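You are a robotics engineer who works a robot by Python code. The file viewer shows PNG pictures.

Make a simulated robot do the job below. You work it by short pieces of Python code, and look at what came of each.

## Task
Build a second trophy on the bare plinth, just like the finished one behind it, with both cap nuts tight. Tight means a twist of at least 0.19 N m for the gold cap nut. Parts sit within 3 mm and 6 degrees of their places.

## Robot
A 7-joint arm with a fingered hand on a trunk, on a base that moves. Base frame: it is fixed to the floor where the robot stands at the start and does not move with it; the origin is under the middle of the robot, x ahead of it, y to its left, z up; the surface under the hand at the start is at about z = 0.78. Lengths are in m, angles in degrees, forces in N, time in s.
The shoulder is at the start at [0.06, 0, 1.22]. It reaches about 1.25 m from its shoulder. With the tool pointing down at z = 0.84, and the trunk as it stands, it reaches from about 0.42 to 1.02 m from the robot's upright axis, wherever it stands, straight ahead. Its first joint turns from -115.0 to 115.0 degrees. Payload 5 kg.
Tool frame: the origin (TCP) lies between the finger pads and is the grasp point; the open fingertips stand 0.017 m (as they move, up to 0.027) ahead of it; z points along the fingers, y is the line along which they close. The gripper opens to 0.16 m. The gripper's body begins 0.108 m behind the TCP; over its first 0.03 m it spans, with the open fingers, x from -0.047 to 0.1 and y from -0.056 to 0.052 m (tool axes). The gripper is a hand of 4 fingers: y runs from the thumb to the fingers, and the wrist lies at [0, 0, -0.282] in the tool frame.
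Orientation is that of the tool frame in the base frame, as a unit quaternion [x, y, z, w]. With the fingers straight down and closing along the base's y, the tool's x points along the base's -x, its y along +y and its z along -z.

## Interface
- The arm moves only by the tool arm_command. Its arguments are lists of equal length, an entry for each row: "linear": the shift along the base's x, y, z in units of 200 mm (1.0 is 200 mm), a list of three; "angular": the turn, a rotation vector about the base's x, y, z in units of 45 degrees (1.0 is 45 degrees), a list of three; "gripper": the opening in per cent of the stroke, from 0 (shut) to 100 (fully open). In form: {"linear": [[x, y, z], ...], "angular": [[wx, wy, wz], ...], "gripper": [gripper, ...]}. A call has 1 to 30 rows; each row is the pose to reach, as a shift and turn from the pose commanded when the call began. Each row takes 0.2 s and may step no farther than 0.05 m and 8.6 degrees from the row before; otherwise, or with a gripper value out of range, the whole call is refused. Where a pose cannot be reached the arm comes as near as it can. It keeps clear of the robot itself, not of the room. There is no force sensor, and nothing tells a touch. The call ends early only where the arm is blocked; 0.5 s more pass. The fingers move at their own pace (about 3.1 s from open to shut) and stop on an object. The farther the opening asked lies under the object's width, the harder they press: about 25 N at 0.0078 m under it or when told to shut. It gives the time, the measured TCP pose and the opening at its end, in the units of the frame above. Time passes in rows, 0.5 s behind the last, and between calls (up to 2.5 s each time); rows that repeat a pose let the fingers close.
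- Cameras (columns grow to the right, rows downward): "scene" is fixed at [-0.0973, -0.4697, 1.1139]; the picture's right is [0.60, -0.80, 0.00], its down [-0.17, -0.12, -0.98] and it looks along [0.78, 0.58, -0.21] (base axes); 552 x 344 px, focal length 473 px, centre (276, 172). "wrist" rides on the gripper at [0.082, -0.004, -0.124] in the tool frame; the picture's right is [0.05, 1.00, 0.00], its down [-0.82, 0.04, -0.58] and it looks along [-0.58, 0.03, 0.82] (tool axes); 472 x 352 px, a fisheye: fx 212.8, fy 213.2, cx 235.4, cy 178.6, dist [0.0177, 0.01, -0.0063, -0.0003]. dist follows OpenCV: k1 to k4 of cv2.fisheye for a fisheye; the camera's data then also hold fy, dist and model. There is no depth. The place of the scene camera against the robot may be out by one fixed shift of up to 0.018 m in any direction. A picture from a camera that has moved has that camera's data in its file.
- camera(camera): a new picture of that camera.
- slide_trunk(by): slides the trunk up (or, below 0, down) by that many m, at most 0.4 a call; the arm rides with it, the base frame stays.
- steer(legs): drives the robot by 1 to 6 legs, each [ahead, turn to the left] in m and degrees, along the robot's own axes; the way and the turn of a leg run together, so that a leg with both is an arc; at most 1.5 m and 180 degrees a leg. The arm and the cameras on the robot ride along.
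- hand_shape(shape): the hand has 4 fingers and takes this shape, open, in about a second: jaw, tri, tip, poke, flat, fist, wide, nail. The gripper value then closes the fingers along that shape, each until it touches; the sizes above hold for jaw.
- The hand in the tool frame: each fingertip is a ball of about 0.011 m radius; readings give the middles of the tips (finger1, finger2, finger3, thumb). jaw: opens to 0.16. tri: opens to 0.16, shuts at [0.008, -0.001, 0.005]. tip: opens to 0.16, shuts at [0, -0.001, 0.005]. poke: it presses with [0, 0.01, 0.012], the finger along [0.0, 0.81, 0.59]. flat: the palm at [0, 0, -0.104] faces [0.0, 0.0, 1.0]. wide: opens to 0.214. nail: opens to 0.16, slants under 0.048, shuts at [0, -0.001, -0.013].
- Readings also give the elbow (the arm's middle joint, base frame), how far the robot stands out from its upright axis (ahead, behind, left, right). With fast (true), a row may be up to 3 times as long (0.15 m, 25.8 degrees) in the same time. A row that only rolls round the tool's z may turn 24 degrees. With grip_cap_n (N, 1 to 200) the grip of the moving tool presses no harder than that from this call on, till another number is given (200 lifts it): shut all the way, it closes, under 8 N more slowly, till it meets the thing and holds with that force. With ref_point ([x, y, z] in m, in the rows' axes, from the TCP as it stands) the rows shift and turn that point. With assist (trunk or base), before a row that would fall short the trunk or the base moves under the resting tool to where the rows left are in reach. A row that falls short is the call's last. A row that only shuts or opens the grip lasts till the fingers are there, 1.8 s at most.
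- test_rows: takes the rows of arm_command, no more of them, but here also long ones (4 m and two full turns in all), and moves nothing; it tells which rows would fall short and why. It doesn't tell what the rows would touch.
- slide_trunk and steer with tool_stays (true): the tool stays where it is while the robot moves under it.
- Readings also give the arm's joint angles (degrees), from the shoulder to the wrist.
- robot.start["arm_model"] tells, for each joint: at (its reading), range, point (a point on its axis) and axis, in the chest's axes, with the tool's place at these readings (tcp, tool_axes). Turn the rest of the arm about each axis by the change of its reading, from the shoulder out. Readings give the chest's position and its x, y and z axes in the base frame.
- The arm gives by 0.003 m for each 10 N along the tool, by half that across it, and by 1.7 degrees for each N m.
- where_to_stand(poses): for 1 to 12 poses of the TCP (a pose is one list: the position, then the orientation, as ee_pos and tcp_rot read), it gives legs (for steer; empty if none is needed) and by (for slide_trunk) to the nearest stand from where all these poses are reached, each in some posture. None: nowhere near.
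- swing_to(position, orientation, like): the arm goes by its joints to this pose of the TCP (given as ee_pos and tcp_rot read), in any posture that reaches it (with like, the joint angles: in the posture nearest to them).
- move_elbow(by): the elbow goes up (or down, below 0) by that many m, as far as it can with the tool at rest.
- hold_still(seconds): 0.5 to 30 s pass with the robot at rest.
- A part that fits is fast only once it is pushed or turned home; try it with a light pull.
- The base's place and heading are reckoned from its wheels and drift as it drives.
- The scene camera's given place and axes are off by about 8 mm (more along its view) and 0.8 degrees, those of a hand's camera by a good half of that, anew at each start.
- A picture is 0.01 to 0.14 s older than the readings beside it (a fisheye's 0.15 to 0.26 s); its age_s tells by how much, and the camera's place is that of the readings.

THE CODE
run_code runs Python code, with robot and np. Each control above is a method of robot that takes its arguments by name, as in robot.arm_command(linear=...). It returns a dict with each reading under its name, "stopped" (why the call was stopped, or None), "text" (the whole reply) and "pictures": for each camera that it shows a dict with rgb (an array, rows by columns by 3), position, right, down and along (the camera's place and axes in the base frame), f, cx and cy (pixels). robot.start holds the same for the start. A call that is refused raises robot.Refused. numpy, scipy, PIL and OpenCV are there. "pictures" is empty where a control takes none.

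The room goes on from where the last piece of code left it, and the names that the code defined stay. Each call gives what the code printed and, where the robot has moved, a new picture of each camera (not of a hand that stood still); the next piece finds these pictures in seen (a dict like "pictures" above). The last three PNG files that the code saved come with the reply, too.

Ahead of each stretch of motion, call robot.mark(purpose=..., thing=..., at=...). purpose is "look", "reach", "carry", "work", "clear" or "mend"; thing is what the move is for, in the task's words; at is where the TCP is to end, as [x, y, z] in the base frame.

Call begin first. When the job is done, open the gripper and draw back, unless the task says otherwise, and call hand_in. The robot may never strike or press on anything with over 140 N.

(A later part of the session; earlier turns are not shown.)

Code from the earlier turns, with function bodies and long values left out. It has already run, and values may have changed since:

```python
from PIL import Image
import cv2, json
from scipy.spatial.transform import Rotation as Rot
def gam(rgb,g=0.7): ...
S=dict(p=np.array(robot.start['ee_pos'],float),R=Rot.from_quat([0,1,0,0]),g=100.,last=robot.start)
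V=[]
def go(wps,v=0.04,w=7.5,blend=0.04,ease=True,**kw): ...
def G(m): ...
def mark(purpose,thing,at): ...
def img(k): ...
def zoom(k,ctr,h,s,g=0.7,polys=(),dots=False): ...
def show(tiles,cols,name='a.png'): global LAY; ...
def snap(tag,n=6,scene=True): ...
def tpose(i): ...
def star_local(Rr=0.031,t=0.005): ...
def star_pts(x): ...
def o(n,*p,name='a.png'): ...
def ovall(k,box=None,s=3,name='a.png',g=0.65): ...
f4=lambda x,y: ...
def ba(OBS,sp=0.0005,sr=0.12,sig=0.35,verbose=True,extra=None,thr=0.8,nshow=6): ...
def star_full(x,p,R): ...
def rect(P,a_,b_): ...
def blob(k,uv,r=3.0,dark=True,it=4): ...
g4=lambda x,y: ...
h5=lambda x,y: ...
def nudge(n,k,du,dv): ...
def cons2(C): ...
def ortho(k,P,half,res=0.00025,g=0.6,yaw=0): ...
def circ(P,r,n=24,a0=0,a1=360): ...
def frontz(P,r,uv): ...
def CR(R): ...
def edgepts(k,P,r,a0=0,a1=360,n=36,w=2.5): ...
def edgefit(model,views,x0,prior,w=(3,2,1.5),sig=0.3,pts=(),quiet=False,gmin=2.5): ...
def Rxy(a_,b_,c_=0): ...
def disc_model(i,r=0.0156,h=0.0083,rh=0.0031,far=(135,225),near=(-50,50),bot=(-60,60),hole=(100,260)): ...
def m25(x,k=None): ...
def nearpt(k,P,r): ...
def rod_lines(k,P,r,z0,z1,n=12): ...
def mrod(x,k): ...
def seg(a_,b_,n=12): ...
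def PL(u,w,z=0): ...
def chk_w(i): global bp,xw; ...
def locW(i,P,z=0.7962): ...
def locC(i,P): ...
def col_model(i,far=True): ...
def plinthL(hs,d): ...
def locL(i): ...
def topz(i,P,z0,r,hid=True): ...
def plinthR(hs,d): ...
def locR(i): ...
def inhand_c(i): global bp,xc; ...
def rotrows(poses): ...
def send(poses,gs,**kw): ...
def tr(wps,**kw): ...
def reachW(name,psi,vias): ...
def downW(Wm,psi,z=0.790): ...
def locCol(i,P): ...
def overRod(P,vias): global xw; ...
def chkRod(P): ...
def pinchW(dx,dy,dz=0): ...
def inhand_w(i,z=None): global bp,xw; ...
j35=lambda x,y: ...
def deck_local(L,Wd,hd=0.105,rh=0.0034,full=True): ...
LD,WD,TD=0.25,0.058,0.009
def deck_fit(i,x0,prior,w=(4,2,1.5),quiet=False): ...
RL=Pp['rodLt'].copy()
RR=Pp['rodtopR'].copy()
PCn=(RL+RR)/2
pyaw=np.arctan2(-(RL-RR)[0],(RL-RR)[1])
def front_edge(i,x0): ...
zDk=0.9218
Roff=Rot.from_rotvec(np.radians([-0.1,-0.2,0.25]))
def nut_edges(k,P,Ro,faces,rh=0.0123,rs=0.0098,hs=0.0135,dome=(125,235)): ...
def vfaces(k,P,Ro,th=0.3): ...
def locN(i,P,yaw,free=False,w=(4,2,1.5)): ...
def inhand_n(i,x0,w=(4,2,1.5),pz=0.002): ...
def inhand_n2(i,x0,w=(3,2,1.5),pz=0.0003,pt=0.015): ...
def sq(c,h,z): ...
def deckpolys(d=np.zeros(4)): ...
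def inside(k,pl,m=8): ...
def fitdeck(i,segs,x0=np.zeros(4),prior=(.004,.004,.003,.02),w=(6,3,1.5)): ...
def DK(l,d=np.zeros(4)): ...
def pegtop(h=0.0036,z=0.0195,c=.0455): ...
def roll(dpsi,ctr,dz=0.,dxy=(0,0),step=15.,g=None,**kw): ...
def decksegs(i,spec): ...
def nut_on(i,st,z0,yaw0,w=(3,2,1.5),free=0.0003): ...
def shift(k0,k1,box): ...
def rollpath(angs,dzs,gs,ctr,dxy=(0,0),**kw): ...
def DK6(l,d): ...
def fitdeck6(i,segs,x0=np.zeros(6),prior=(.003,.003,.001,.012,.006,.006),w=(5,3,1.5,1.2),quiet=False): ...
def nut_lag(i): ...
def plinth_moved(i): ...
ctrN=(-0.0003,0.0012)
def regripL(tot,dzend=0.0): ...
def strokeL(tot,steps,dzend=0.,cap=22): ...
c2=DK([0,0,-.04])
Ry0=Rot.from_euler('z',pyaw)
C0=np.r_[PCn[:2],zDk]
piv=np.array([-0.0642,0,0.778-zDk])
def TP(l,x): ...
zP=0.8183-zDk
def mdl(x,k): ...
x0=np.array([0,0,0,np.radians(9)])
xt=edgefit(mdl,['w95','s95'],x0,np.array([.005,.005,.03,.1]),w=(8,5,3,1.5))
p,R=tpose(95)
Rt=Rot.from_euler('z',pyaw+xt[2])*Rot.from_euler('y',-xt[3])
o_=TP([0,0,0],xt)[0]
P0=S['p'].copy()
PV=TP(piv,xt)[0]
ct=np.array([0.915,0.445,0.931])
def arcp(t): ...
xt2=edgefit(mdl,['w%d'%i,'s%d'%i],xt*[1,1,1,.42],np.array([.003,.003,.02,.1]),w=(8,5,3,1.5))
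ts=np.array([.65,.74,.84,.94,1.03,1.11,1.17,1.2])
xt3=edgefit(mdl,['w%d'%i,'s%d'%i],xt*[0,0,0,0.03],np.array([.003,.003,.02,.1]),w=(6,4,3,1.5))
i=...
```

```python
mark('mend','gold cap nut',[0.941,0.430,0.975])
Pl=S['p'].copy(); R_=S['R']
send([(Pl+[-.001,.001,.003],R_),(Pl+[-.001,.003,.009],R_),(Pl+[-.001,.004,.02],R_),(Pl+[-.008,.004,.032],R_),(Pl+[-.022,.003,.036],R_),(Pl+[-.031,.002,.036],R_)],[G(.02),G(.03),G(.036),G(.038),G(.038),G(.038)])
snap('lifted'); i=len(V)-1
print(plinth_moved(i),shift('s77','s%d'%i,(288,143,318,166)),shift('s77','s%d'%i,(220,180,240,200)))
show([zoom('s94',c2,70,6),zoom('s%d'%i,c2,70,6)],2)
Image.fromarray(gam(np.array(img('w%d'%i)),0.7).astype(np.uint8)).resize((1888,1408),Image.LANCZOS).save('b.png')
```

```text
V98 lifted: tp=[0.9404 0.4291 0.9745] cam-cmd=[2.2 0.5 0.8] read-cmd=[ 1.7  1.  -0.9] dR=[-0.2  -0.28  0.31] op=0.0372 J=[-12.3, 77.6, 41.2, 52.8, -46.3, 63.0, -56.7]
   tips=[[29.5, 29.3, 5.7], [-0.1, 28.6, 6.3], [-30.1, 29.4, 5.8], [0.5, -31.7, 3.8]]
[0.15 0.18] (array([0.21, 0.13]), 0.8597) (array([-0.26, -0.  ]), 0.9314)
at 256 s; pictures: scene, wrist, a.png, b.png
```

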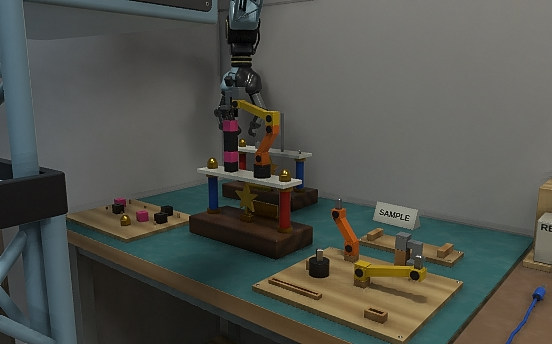

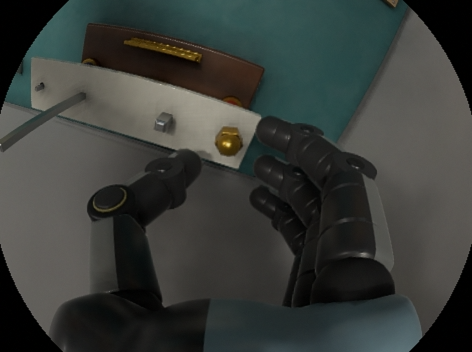

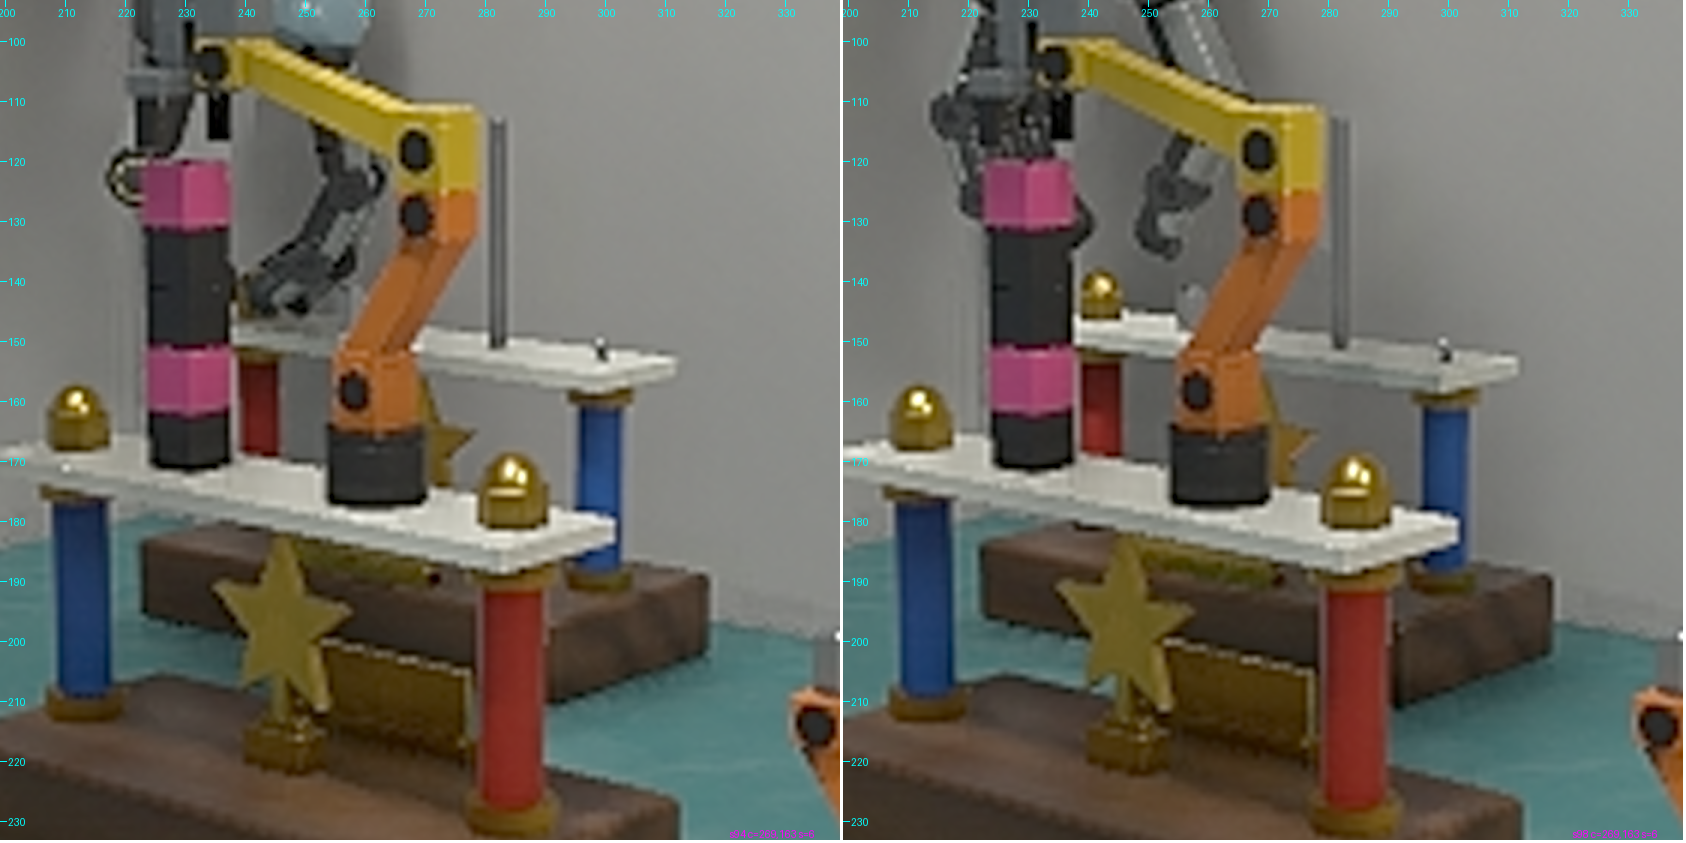

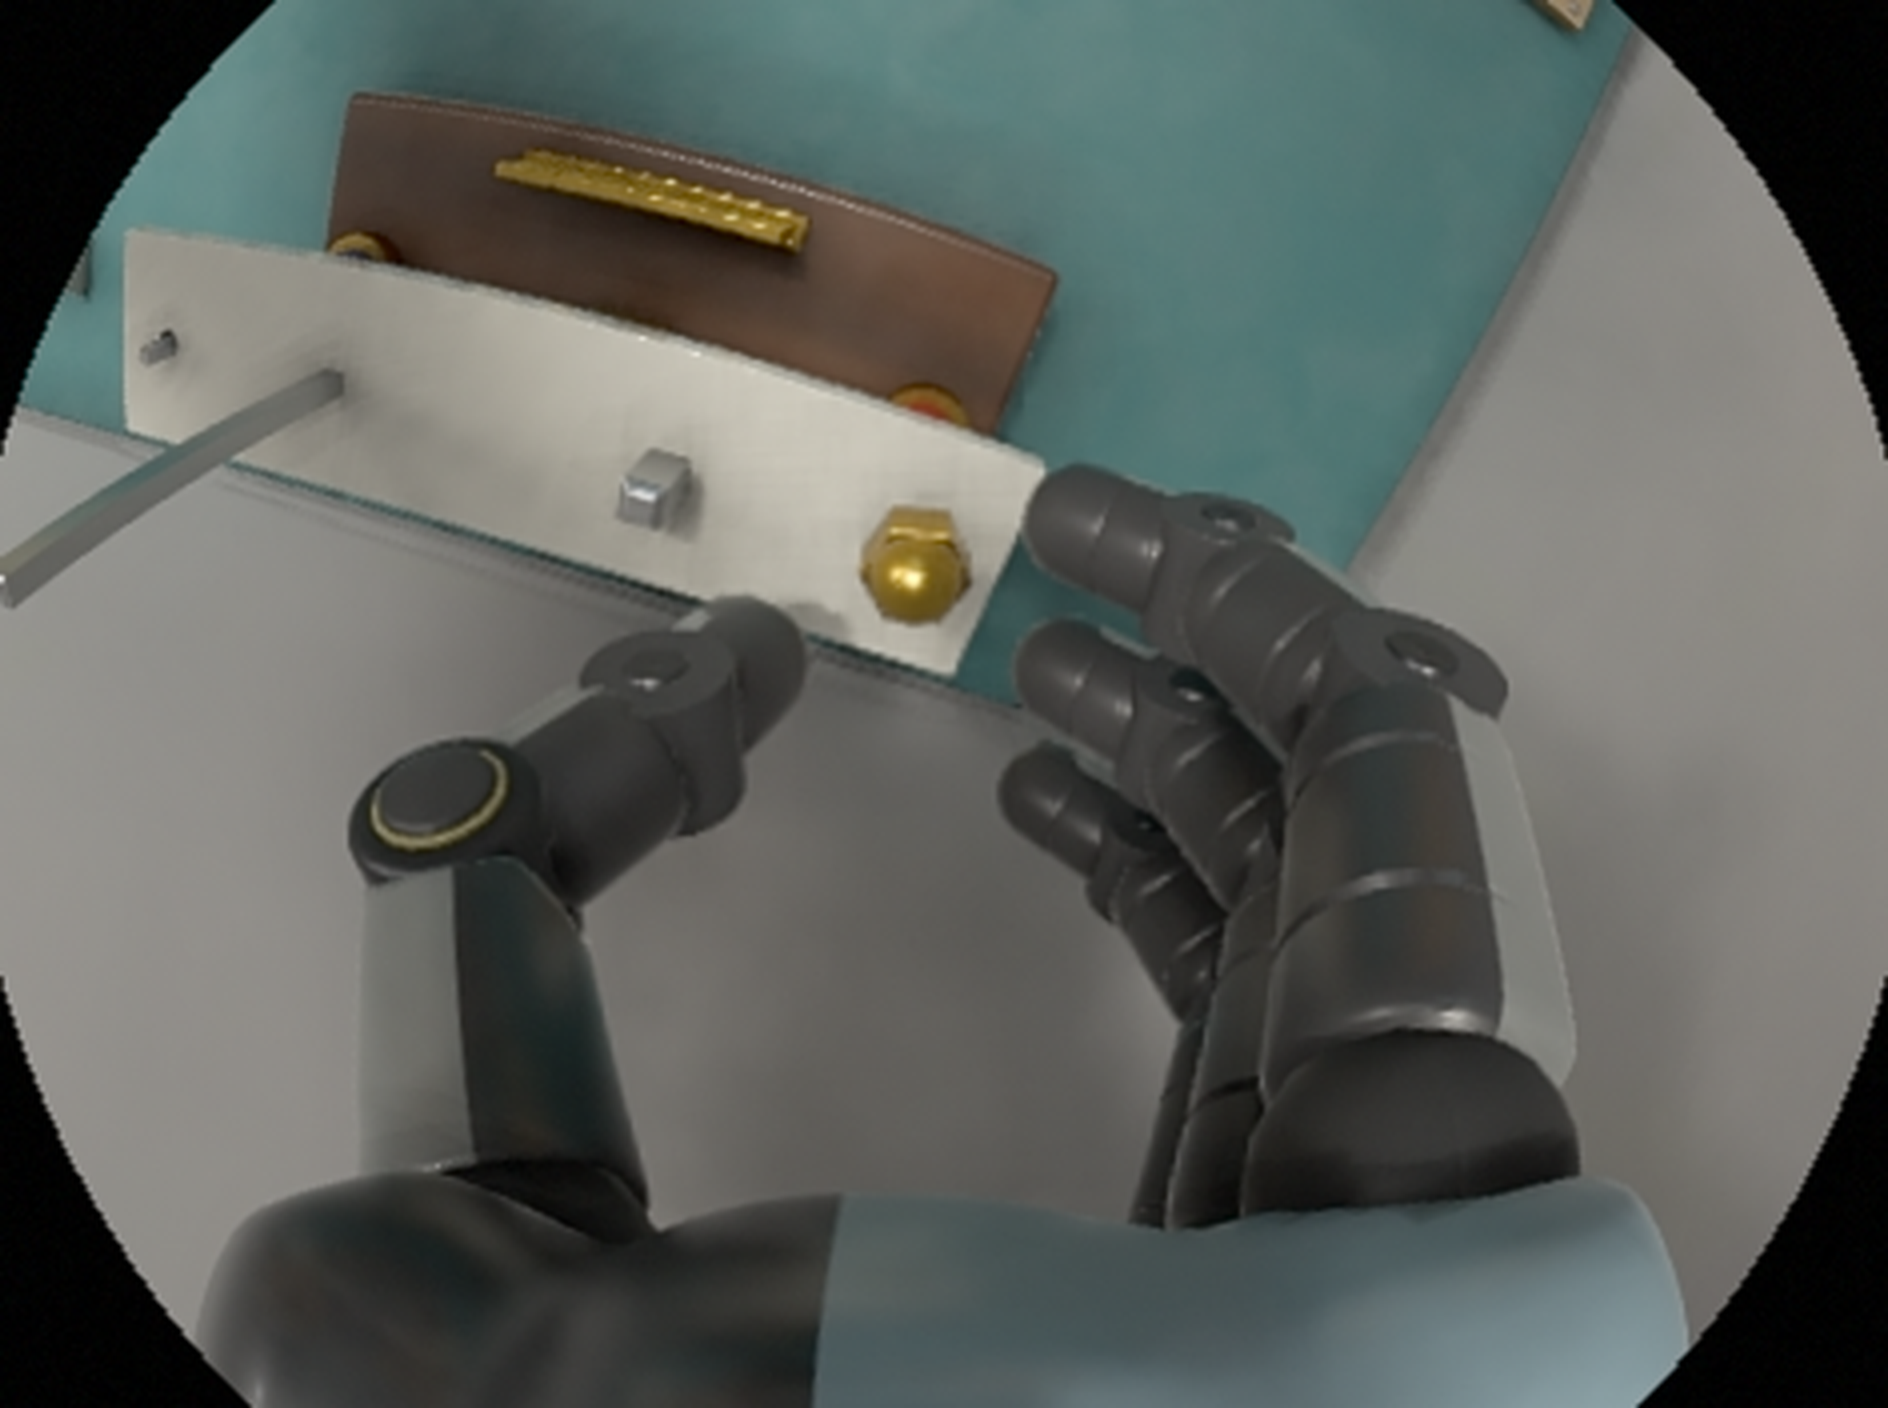

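```python
xd,md=fitdeck6(98,decksegs(98,[('-x',-.12,.12),('+x',-.05,.035),('+x',.095,.12),('-y',-.025,.025),('+y',.005,.025)]),x0=[0,0,0,0,0,0])
st=DK6([0,.105,0],xd); x,m=nut_on(98,st,0.001,46,free=0.0001); print(st,x,np.degrees(x[1]))
c3=np.r_[RL[:2],.93]
nutp=lambda P,z:[circ(P+[0,0,z],.0123,12,0,360),np.array([P+[0,0,z+.0237],P+[0,0,z+.0237]])]
show([zoom('w98',(229,141),24,13,polys=m+md,dots=True),zoom('w98',(165,50),52,6),zoom('w80',(145,80),52,6),zoom('s98',c3,12,26,polys=nutp(np.r_[RL[:2],zDk],0),dots=True),zoom('s98',(265,190),26,12),zoom('s77',(265,190),26,12)],3)
```

```text
edgefit rms 0.49 x [-0.003  -0.0023 -0.      0.0059 -0.0022  0.0039] sd [0.0001 0.0002 0.0002 0.0011 0.0029 0.0045]
edgefit rms 0.95 x [-0.0002  0.7083 -0.0001  0.    ] sd [0.0003 0.0316 0.0001 0.0001]
[0.9371 0.4282 0.9215] [-0.0002  0.7083 -0.0001  0.    ] 40.58383175208896
at 256 s; pictures: a.png
```

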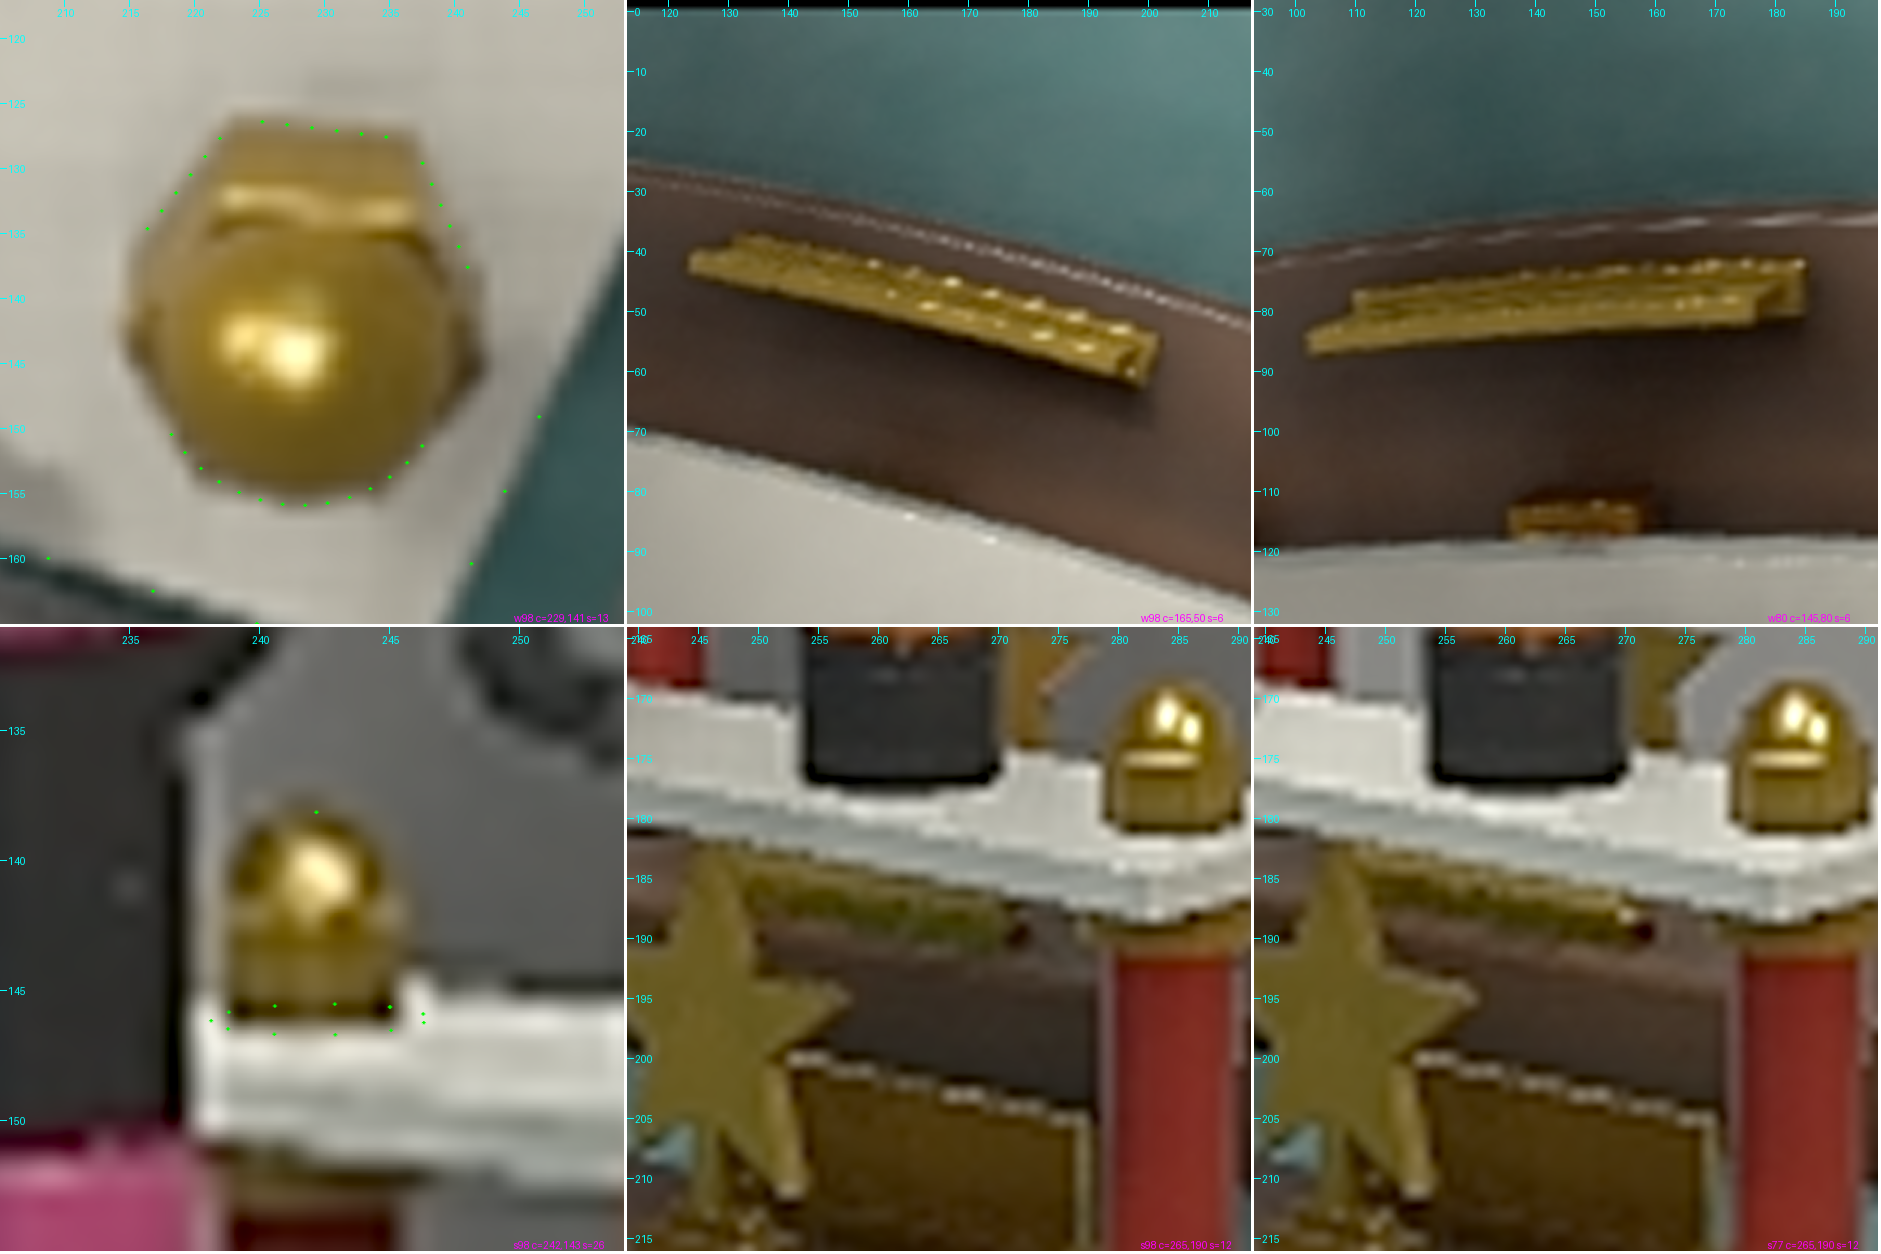

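```python
A_L=np.array([0.9372,0.4292,0.])
def atnut(A,psi,z,ctr=ctrN):
    R=Rcur*Rot.from_euler('z',-(psi-psicur),degrees=True); return np.r_[(A-R.apply(np.r_[ctr,0]))[:2],z],R
def psiof(R): 
    y=R.apply([0,1,0]); return (np.degrees(np.arctan2(y[1],y[0]))-90+180)%360-180
Rcur=S['R']; psicur=psiof(Roff*Rcur); print(psicur,psiof(tpose(98)[1]))
mark('reach','gold cap nut',[0.9407,0.4307,0.946])
p1,R1=atnut(A_L,104,0.9478)
go([(p1+[0,0,0.012],R1,G(.036)),(p1,None,G(.033))],v=0.008,w=8.3,blend=0.004)
snap('regrip'); i=len(V)-1
sg=decksegs(i,[('+x',-.04,.09),('-x',-.04,.06),('+y',.013,.022),('+y',-.018,-.012)])
xd,md=fitdeck(i,sg,x0=[0,-.001,0,0],prior=(.003,.003,.001,.01),w=(4,2,1.5))
st=DK([0,.105,0],xd); p,R=tpose(i); print(st,p)
x,m=nut_on(i,st,0.000,104+180-3,free=0.0006); print(x,np.degrees(x[1]), 'in tool',R.inv().apply(st+np.r_[x[2:4],x[0]]-p),nut_lag(i))
show([zoom('w%d'%i,(230,162),30,12,polys=m+md,dots=True),zoom('s%d'%i,c3,15,24,polys=deckpolys(),dots=True)],2)
```

```text
15.26629503298696 15.322124227172253
V99 regrip: tp=[0.9422 0.4311 0.9461] cam-cmd=[ 3.7  1.9 -1.7] read-cmd=[ 2.9 -0.3 -1.5] dR=[-0.02 -0.15 -0.16] op=0.0332 J=[-9.7, 83.6, 51.9, 50.4, -58.4, 66.5, -142.5]
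   tips=[[30.7, 26.4, 5.8], [0.0, 28.5, 5.5], [-29.8, 27.5, 6.5], [-1.0, -28.7, 4.5]]
edgefit rms 0.54 x [-0.0037 -0.0018 -0.0008 -0.    ] sd [0.0001 0.0002 0.0002 0.0014]
[0.937  0.4287 0.921 ] [0.9422 0.4311 0.9461]
edgefit rms 0.83 x [-0.0003  4.9239 -0.001   0.0006] sd [0.0005 0.027  0.0001 0.0003]
[-0.0003  4.9239 -0.001   0.0006] 282.12029216328125 in tool [0.0004 0.0063 0.0253] (np.float64(4.0), np.float64(236.0), np.float64(155.7), np.float64(0.18))
at 259 s; pictures: scene, wrist, a.png
```

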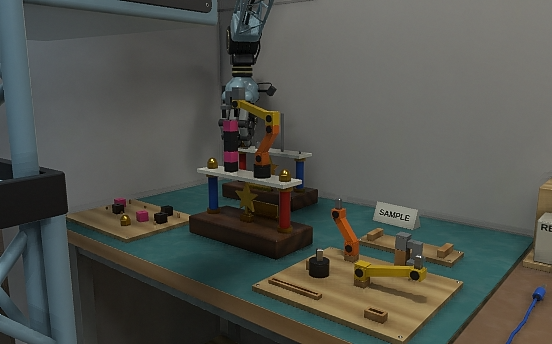

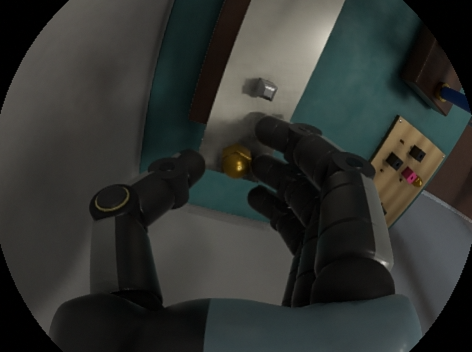

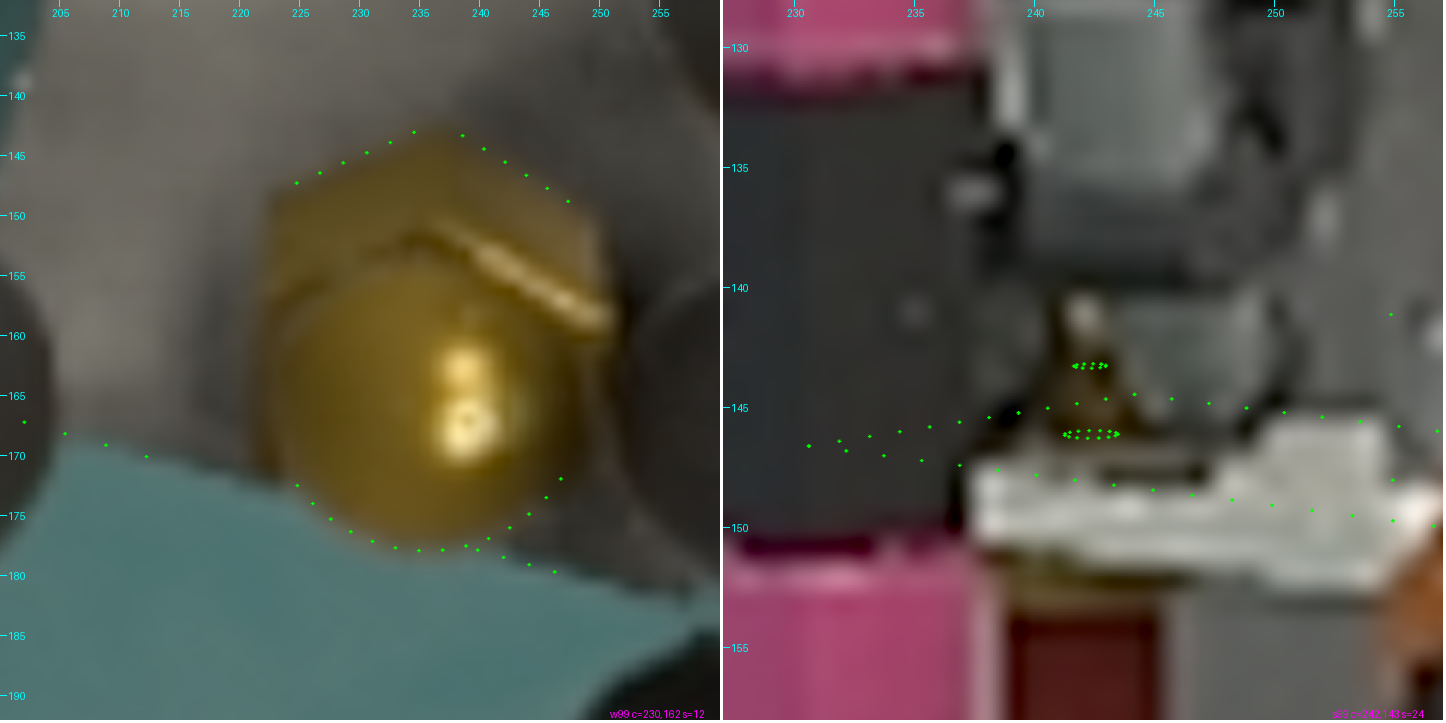

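```python
PCn_old=PCn.copy(); PCn=PCn+np.r_[-0.004,-0.0017,0][:len(PCn)]; RL=RL+np.r_[-0.004,-0.0017,0][:len(RL)]; RR=RR+np.r_[-0.004,-0.0017,0][:len(RR)]
mark('work','gold cap nut',[0.9375,0.429,0.9445])
pc=S['p']+S['R'].apply([0.0003,0.0048,0.])+[0,0,-0.0015]
send([(pc,S['R'])]*4,[G(.033),G(.022),G(.008),G(.006)],grip_cap_n=20)
snap('gripped'); i=len(V)-1; print(nut_lag(i),plinth_moved(i))
show([zoom('w%d'%i,(230,162),30,12),zoom('s%d'%i,c3,15,24,polys=deckpolys(),dots=True)],2)
```

```text
V100 gripped: tp=[0.9387 0.429  0.9443] cam-cmd=[ 4.9  1.2 -2. ] read-cmd=[ 4.7  1.9 -1.2] dR=[-0.12 -0.23 -0.16] op=0.0171 J=[-9.3, 83.2, 51.7, 51.7, -58.5, 65.9, -141.7]
   tips=[[29.7, 10.1, 3.4], [0.0, 21.8, 6.8], [-30.5, 10.7, 3.4], [-0.1, -18.6, 2.7]]
(np.float64(1.0), np.float64(231.2), np.float64(157.4), np.float64(0.28)) [0.13 0.23]
at 261 s; pictures: scene, wrist, a.png
```

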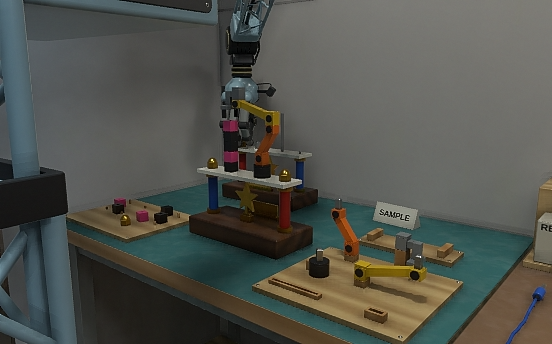

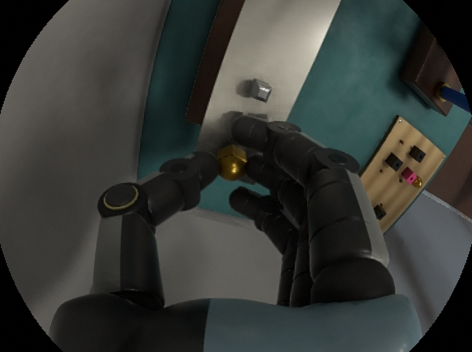

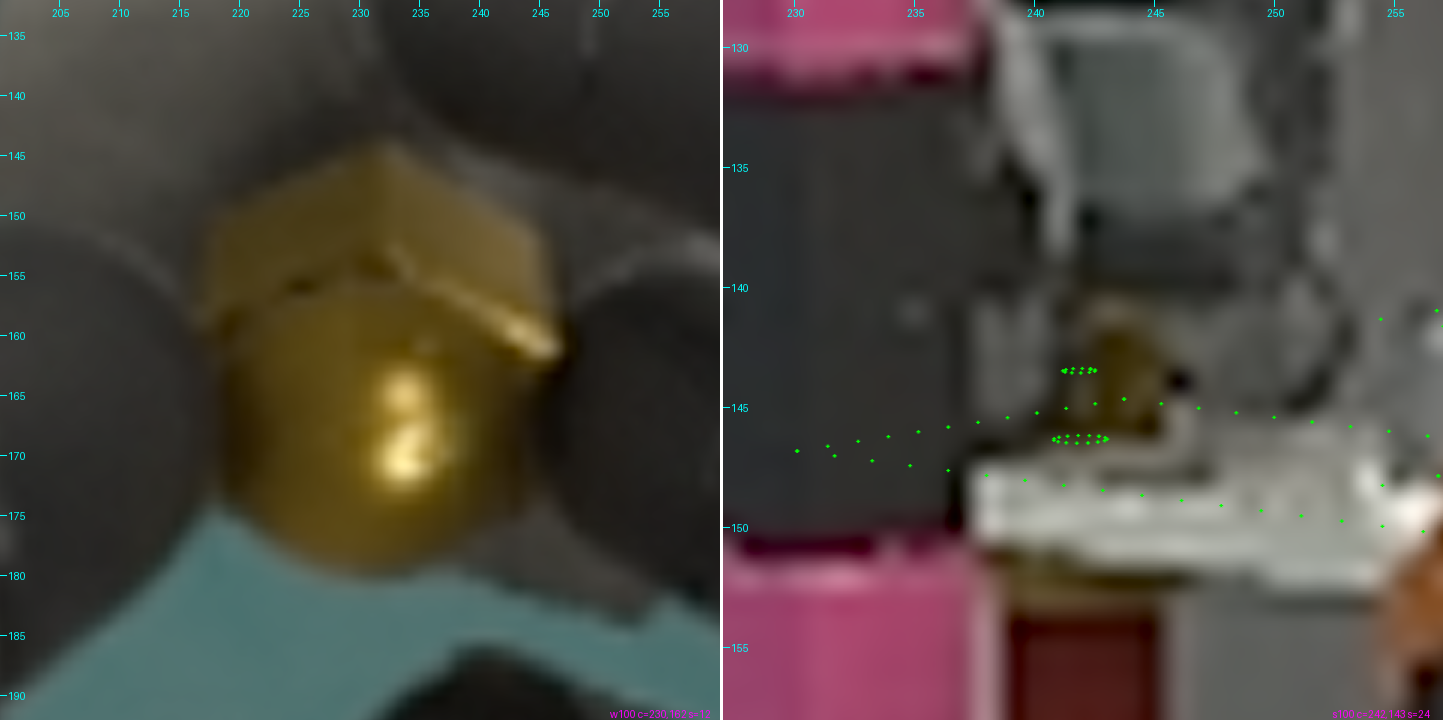

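```python
ctrN=(0.0,0.0016)
def tighten(steps,lag0,ref,maxlag=7,dz=0.):
    i0=len(V)-1
    for st_ in steps:
        roll(st_,ctrN,dz=dz,step=8 if abs(st_)<25 else 12)
        snap('turn',n=3); i=len(V)-1
        try: lag=nut_lag(i)
        except Exception as e: print('no nut'); break
        print('   lag',np.round(lag,1),'plinth',shift('s%d'%i0,'s%d'%i,(298,183,324,210))[0])
        if abs(lag[0]-lag0)>maxlag or np.hypot(lag[1]-ref[0],lag[2]-ref[1])>2.5: break
    show([zoom('w%d'%j,(231,160),30,8) for j in range(i0,i+1)][-8:],4)
tighten([-14],1,(231.2,157.4))
```

```text
V101 turn: tp=[0.94   0.4271 0.9459] cam-cmd=[ 6.1 -0.3 -0.4] read-cmd=[4.5 0.4 0.2] dR=[-0.03 -0.58  0.35] op=0.0151 J=[-9.7, 82.3, 49.6, 52.3, -56.6, 64.7, -128.5]
   tips=[[30.0, 7.9, 2.7], [0.0, 21.8, 6.8], [-29.4, 8.8, 2.8], [-0.4, -17.9, 3.1]]
   lag [ -6.  231.2 156.6   0.6] plinth [0. 0.]
at 262 s; pictures: scene, wrist, a.png
```

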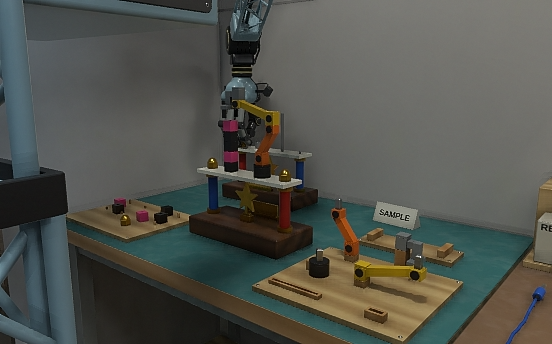

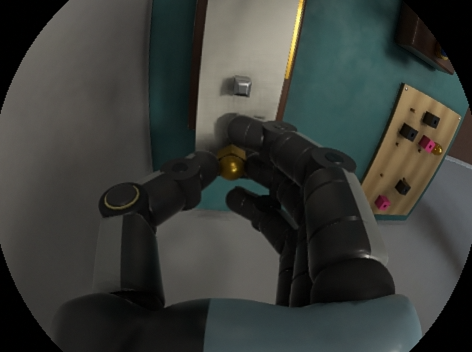

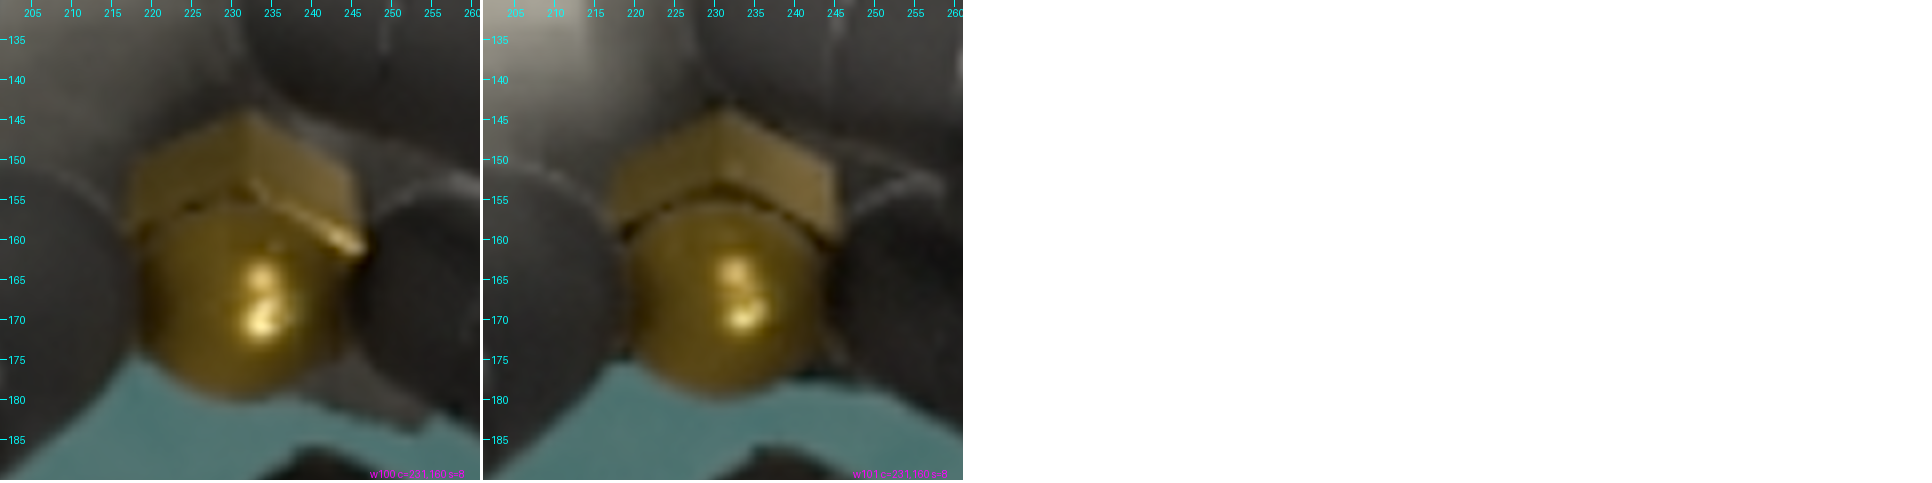

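```python
def nut_lag(i,dbg=False):
    I=np.array(img('w%d'%i),np.float32); f=8; u_0,v_0=200,134
    ch=cv2.resize((I[...,0]*.6+I[...,1]*.4-I[...,2])[v_0:194,u_0:264],None,fx=f,fy=f,interpolation=cv2.INTER_CUBIC)
    fg=np.percentile(ch[22*f:42*f,24*f:40*f],30); m=(ch>0.55*fg).astype(np.uint8)
    n,lab,stt,cen=cv2.connectedComponentsWithStats(m); m=lab==lab[32*f,31*f]; ys,xs=np.nonzero(m)
    u0=xs[ys>ys.max()-5*f].mean(); vb=ys.max()/f
    Y=cv2.resize(I[v_0:194,u_0:264,0]-I[v_0:194,u_0:264,2]*0.8,None,fx=f,fy=f,interpolation=cv2.INTER_CUBIC); gy=cv2.Sobel(cv2.GaussianBlur(Y,(0,0),4),cv2.CV_32F,0,1); gy=np.sqrt(np.clip(gy,0,None))
    us=np.arange(-11.5,11.6,.5); best=(-1,)
    for th in np.arange(-30,30,1.):
        a=np.radians(th+60*np.arange(-2,3)); a=a[abs(a)<np.radians(92)]; U=15.7*np.sin(a); W=-12.9*np.cos(a); w=np.interp(us,U,W)+0.03*us
        for du in(0,.5,1):
            for dv in np.arange(-25.5,-21.4,.25):
                s_=gy[np.clip(((vb+dv+w)*f).astype(int),0,None),((us+du)*f+u0).astype(int)].mean()
                if s_>best[0]: best=(s_,th,du,dv)
    return float(best[1]),round(float(u0/f+u_0-.5),1),round(float(vb+best[3]+v_0-.5),1),round(float(best[0]),2)
for i in [77]+list(range(79,95))+[99,100,101]: print(i,nut_lag(i),end=' | ')
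```

```text
77 (-12.0, 230.1, 158.0, 2.93) | 79 (-6.0, 231.2, 158.9, 3.04) | 80 (-8.0, 230.2, 157.2, 3.1) | 81 (-9.0, 228.2, 156.6, 3.3) | 82 (0.0, 230.1, 162.0, 2.62) | 83 (-2.0, 230.3, 159.5, 3.26) | 84 (-6.0, 229.1, 160.2, 3.16) | 85 (-10.0, 229.2, 160.0, 3.35) | 86 (-12.0, 229.3, 160.0, 3.58) | 87 (0.0, 231.7, 158.4, 3.11) | 88 (1.0, 230.4, 158.4, 3.5) | 89 (3.0, 230.9, 158.6, 3.49) | 90 (2.0, 231.4, 158.8, 3.57) | 91 (3.0, 231.7, 156.4, 3.54) | 92 (3.0, 231.4, 156.6, 3.4) | 93 (3.0, 231.3, 156.8, 3.47) | 94 (3.0, 232.1, 157.1, 3.51) | 99 (0.0, 235.1, 155.8, 2.6) | 100 (2.0, 230.4, 157.0, 2.83) | 101 (0.0, 230.2, 156.9, 3.02) |
at 262 s; pictures: none, as the robot has not moved
```

```python
tighten([-15]*8,0,(230.2,156.9),maxlag=6)
```

```text
V102 turn: tp=[0.9393 0.4278 0.9463] cam-cmd=[ 5.5  0.8 -0. ] read-cmd=[ 4.8  0.8 -0. ] dR=[-0.26 -0.44  0.34] op=0.0138 J=[-10.1, 82.1, 48.7, 52.0, -55.8, 64.7, -113.8]
   tips=[[29.7, 6.8, 2.8], [0.0, 21.8, 6.8], [-30.4, 7.7, 2.9], [-0.4, -17.9, 3.1]]
   lag [ -2.  230.3 156.6   3.2] plinth [-0. -0.]
V103 turn: tp=[0.9391 0.4269 0.9471] cam-cmd=[5.4 0.3 0.8] read-cmd=[5.  0.4 1. ] dR=[-0.37 -0.36  0.16] op=0.0133 J=[-10.7, 81.3, 46.4, 52.1, -53.3, 63.9, -99.2]
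   tips=[[29.7, 6.8, 2.8], [0.7, 22.2, 8.4], [-30.4, 7.7, 2.9], [-0.4, -17.9, 3.1]]
   lag [  0.  230.4 156.6   3.1] plinth [-0.02 -0.  ]
V104 turn: tp=[0.9383 0.4261 0.9468] cam-cmd=[ 4.9 -0.2  0.5] read-cmd=[4.9 0.6 1.3] dR=[-0.18 -0.51  0.24] op=0.0126 J=[-11.3, 80.4, 44.1, 52.5, -50.8, 62.7, -85.1]
   tips=[[29.7, 6.8, 2.8], [0.7, 22.2, 8.4], [-30.4, 7.7, 2.9], [-0.4, -17.9, 3.1]]
   lag [ -2.  230.2 156.4   3. ] plinth [-0.02 -0.04]
V105 turn: tp=[0.9378 0.4253 0.9463] cam-cmd=[ 4.7 -0.7 -0. ] read-cmd=[ 3.7 -0.2  0.2] dR=[-0.6  -0.09  0.11] op=0.0126 J=[-11.8, 80.2, 43.1, 52.1, -49.6, 62.9, -70.5]
   tips=[[29.7, 6.8, 2.8], [0.7, 22.2, 8.4], [-30.4, 7.7, 2.9], [0.9, -16.6, 3.0]]
   lag [ -2.  230.6 156.1   3.2] plinth [-0.03 -0.06]
V106 turn: tp=[0.9369 0.4258 0.9467] cam-cmd=[ 4.2 -0.1  0.4] read-cmd=[3.8 0.1 0.1] dR=[-0.37  0.07  0.24] op=0.0103 J=[-12.5, 79.6, 40.8, 52.1, -46.7, 62.2, -56.6]
   tips=[[29.8, 6.4, 3.4], [0.7, 22.2, 8.4], [-30.4, 7.7, 2.9], [-0.5, -18.2, 3.9]]
   lag [ -6.  230.6 156.2   3.3] plinth [-0.01 -0.07]
V107 turn: tp=[0.9369 0.4255 0.948 ] cam-cmd=[ 4.6 -0.3  1.7] read-cmd=[3.2 1.4 1.5] dR=[-0.38 -0.03  0.04] op=0.0119 J=[-13.3, 78.6, 38.2, 52.6, -44.0, 60.9, -42.2]
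   tips=[[30.0, 8.3, 3.3], [0.7, 22.2, 8.4], [-30.4, 9.6, 3.3], [-0.5, -18.2, 3.9]]
   lag [  1.  230.2 156.1   3.3] plinth [-0.05 -0.09]
V108 turn: tp=[0.9351 0.4257 0.9467] cam-cmd=[ 3.3 -0.2  0.4] read-cmd=[2.9 0.4 1.3] dR=[-0.38  0.33  0.24] op=0.0114 J=[-13.8, 78.6, 37.0, 52.1, -42.4, 60.9, -28.0]
   tips=[[30.1, 6.6, 3.9], [0.7, 22.2, 8.4], [-30.3, 8.0, 3.2], [-0.5, -18.2, 3.9]]
   lag [ -4.  230.2 156.1   3.5] plinth [-0.03 -0.11]
V109 turn: tp=[0.9348 0.4257 0.9479] cam-cmd=[ 3.3 -0.3  1.6] read-cmd=[2.9 0.6 1.3] dR=[-0.51  0.37  0.1 ] op=0.0114 J=[-14.9, 77.9, 34.3, 52.1, -39.5, 60.2, -14.0]
   tips=[[30.1, 6.6, 3.9], [0.7, 22.2, 8.4], [-30.3, 9.1, 3.5], [-0.5, -18.2, 3.9]]
   lag [ -4.  230.1 156.    3.6] plinth [-0.03 -0.14]
at 269 s; pictures: scene, wrist, a.png
```

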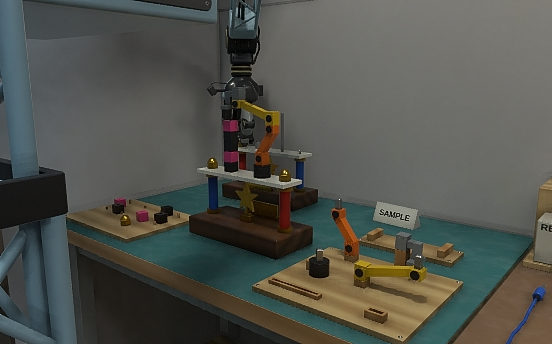

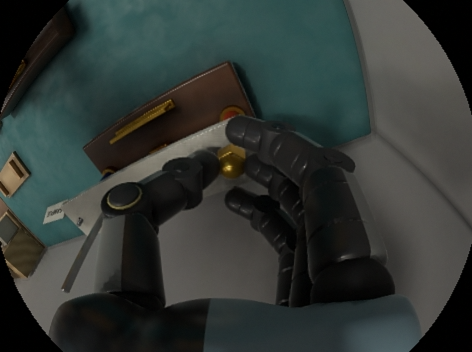

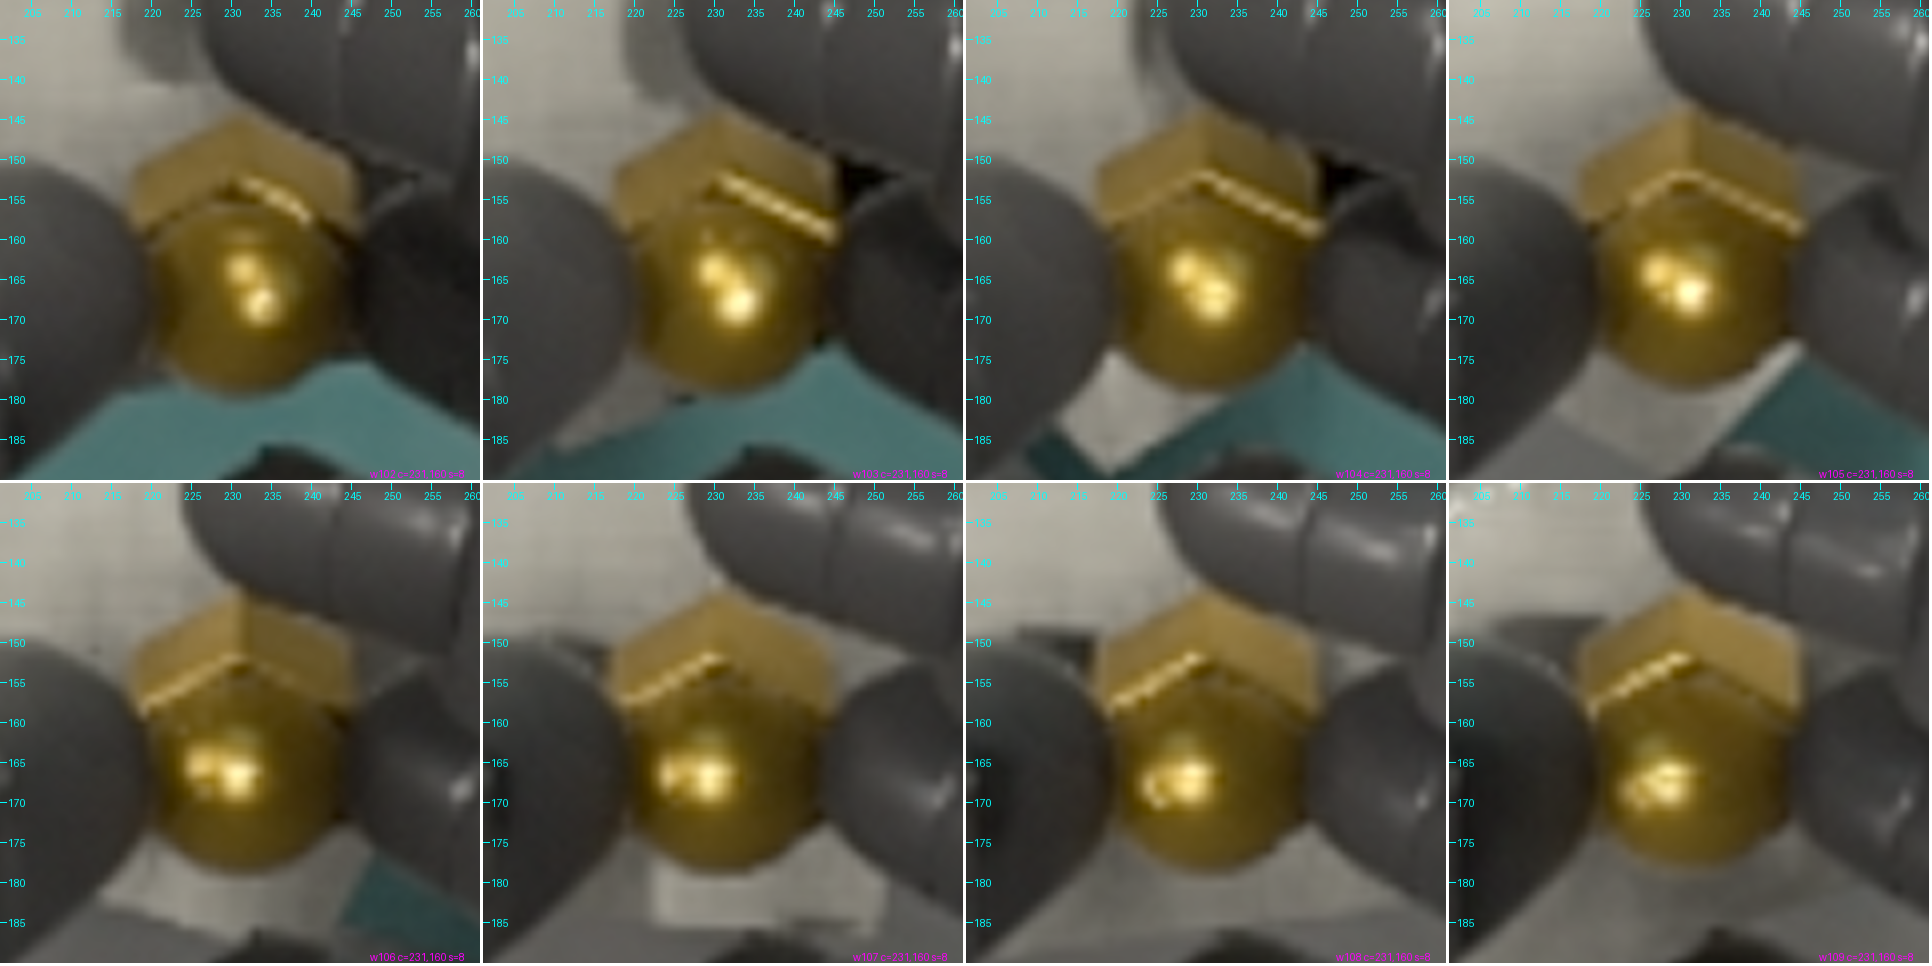

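```python
print(psiof(Roff*S['R']))
tighten([-18]*6,-2,(230.2,156.1),maxlag=7)
```

```text
-29.999802830476
V110 turn: tp=[0.9345 0.4262 0.9479] cam-cmd=[ 3.4 -0.1  1.6] read-cmd=[3.2 3.4 0.6] dR=[-0.5   0.45  0.21] op=0.0114 J=[-16.1, 77.3, 31.1, 51.9, -35.7, 59.4, 2.4]
   tips=[[30.1, 6.6, 3.9], [0.7, 22.2, 8.4], [-30.3, 9.1, 3.5], [-0.5, -18.2, 3.9]]
   lag [ -2.  230.2 156.1   3.5] plinth [-0.01 -0.03]
V111 turn: tp=[0.9327 0.4285 0.9469] cam-cmd=[1.9 1.7 0.5] read-cmd=[2.4 1.5 2.1] dR=[-0.29  0.52 -0.2 ] op=0.0114 J=[-16.9, 76.9, 29.1, 51.9, -33.3, 58.7, 19.8]
   tips=[[30.1, 6.6, 3.9], [0.7, 22.2, 8.4], [-30.3, 9.1, 3.5], [-0.5, -18.2, 3.9]]
   lag [ -2.  230.  156.1   3.5] plinth [-0.02 -0.05]
V112 turn: tp=[0.9339 0.4278 0.9467] cam-cmd=[3.2 0.6 0.4] read-cmd=[1.8 3.  1.4] dR=[0.08 0.79 0.07] op=0.0114 J=[-18.0, 76.3, 25.9, 51.9, -29.2, 57.8, 35.8]
   tips=[[30.1, 6.6, 3.9], [0.7, 22.2, 8.4], [-30.3, 9.1, 3.5], [-0.5, -18.2, 3.9]]
   lag [ -4.  230.  155.9   3.7] plinth [-0.   -0.06]
V113 turn: tp=[0.9335 0.4303 0.9481] cam-cmd=[2.8 2.5 1.7] read-cmd=[2.6 2.7 0.6] dR=[-0.07  0.4  -0.07] op=0.0113 J=[-19.5, 75.5, 22.2, 52.1, -25.3, 56.9, 52.4]
   tips=[[30.1, 6.6, 3.9], [0.7, 22.2, 8.4], [-30.3, 9.1, 3.5], [-0.5, -18.2, 3.9]]
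   lag [ -6.  230.1 155.6   3.7] plinth [-0.   -0.08]
V114 turn: tp=[0.9341 0.4312 0.948 ] cam-cmd=[3.2 3.  1.7] read-cmd=[3.3 3.7 0.6] dR=[0.15 0.32 0.45] op=0.0113 J=[-20.2, 75.0, 20.3, 52.4, -23.1, 56.1, 69.2]
   tips=[[30.1, 6.6, 3.9], [0.7, 22.2, 8.4], [-30.3, 9.1, 3.5], [-0.5, -18.2, 3.9]]
   lag [ -7.  230.7 155.8   3.9] plinth [-0.02 -0.08]
V115 turn: tp=[0.9361 0.4309 0.947 ] cam-cmd=[4.8 2.4 0.6] read-cmd=[4.5 2.  0.8] dR=[0.47 0.06 0.25] op=0.0113 J=[-21.7, 74.5, 16.6, 52.5, -18.7, 55.2, 85.4]
   tips=[[30.1, 6.6, 3.9], [0.7, 22.2, 8.4], [-30.3, 9.1, 3.5], [-0.5, -18.2, 3.9]]
   lag [ -6.  230.8 155.8   4. ] plinth [-0.01 -0.07]
at 276 s; pictures: scene, wrist, a.png
```

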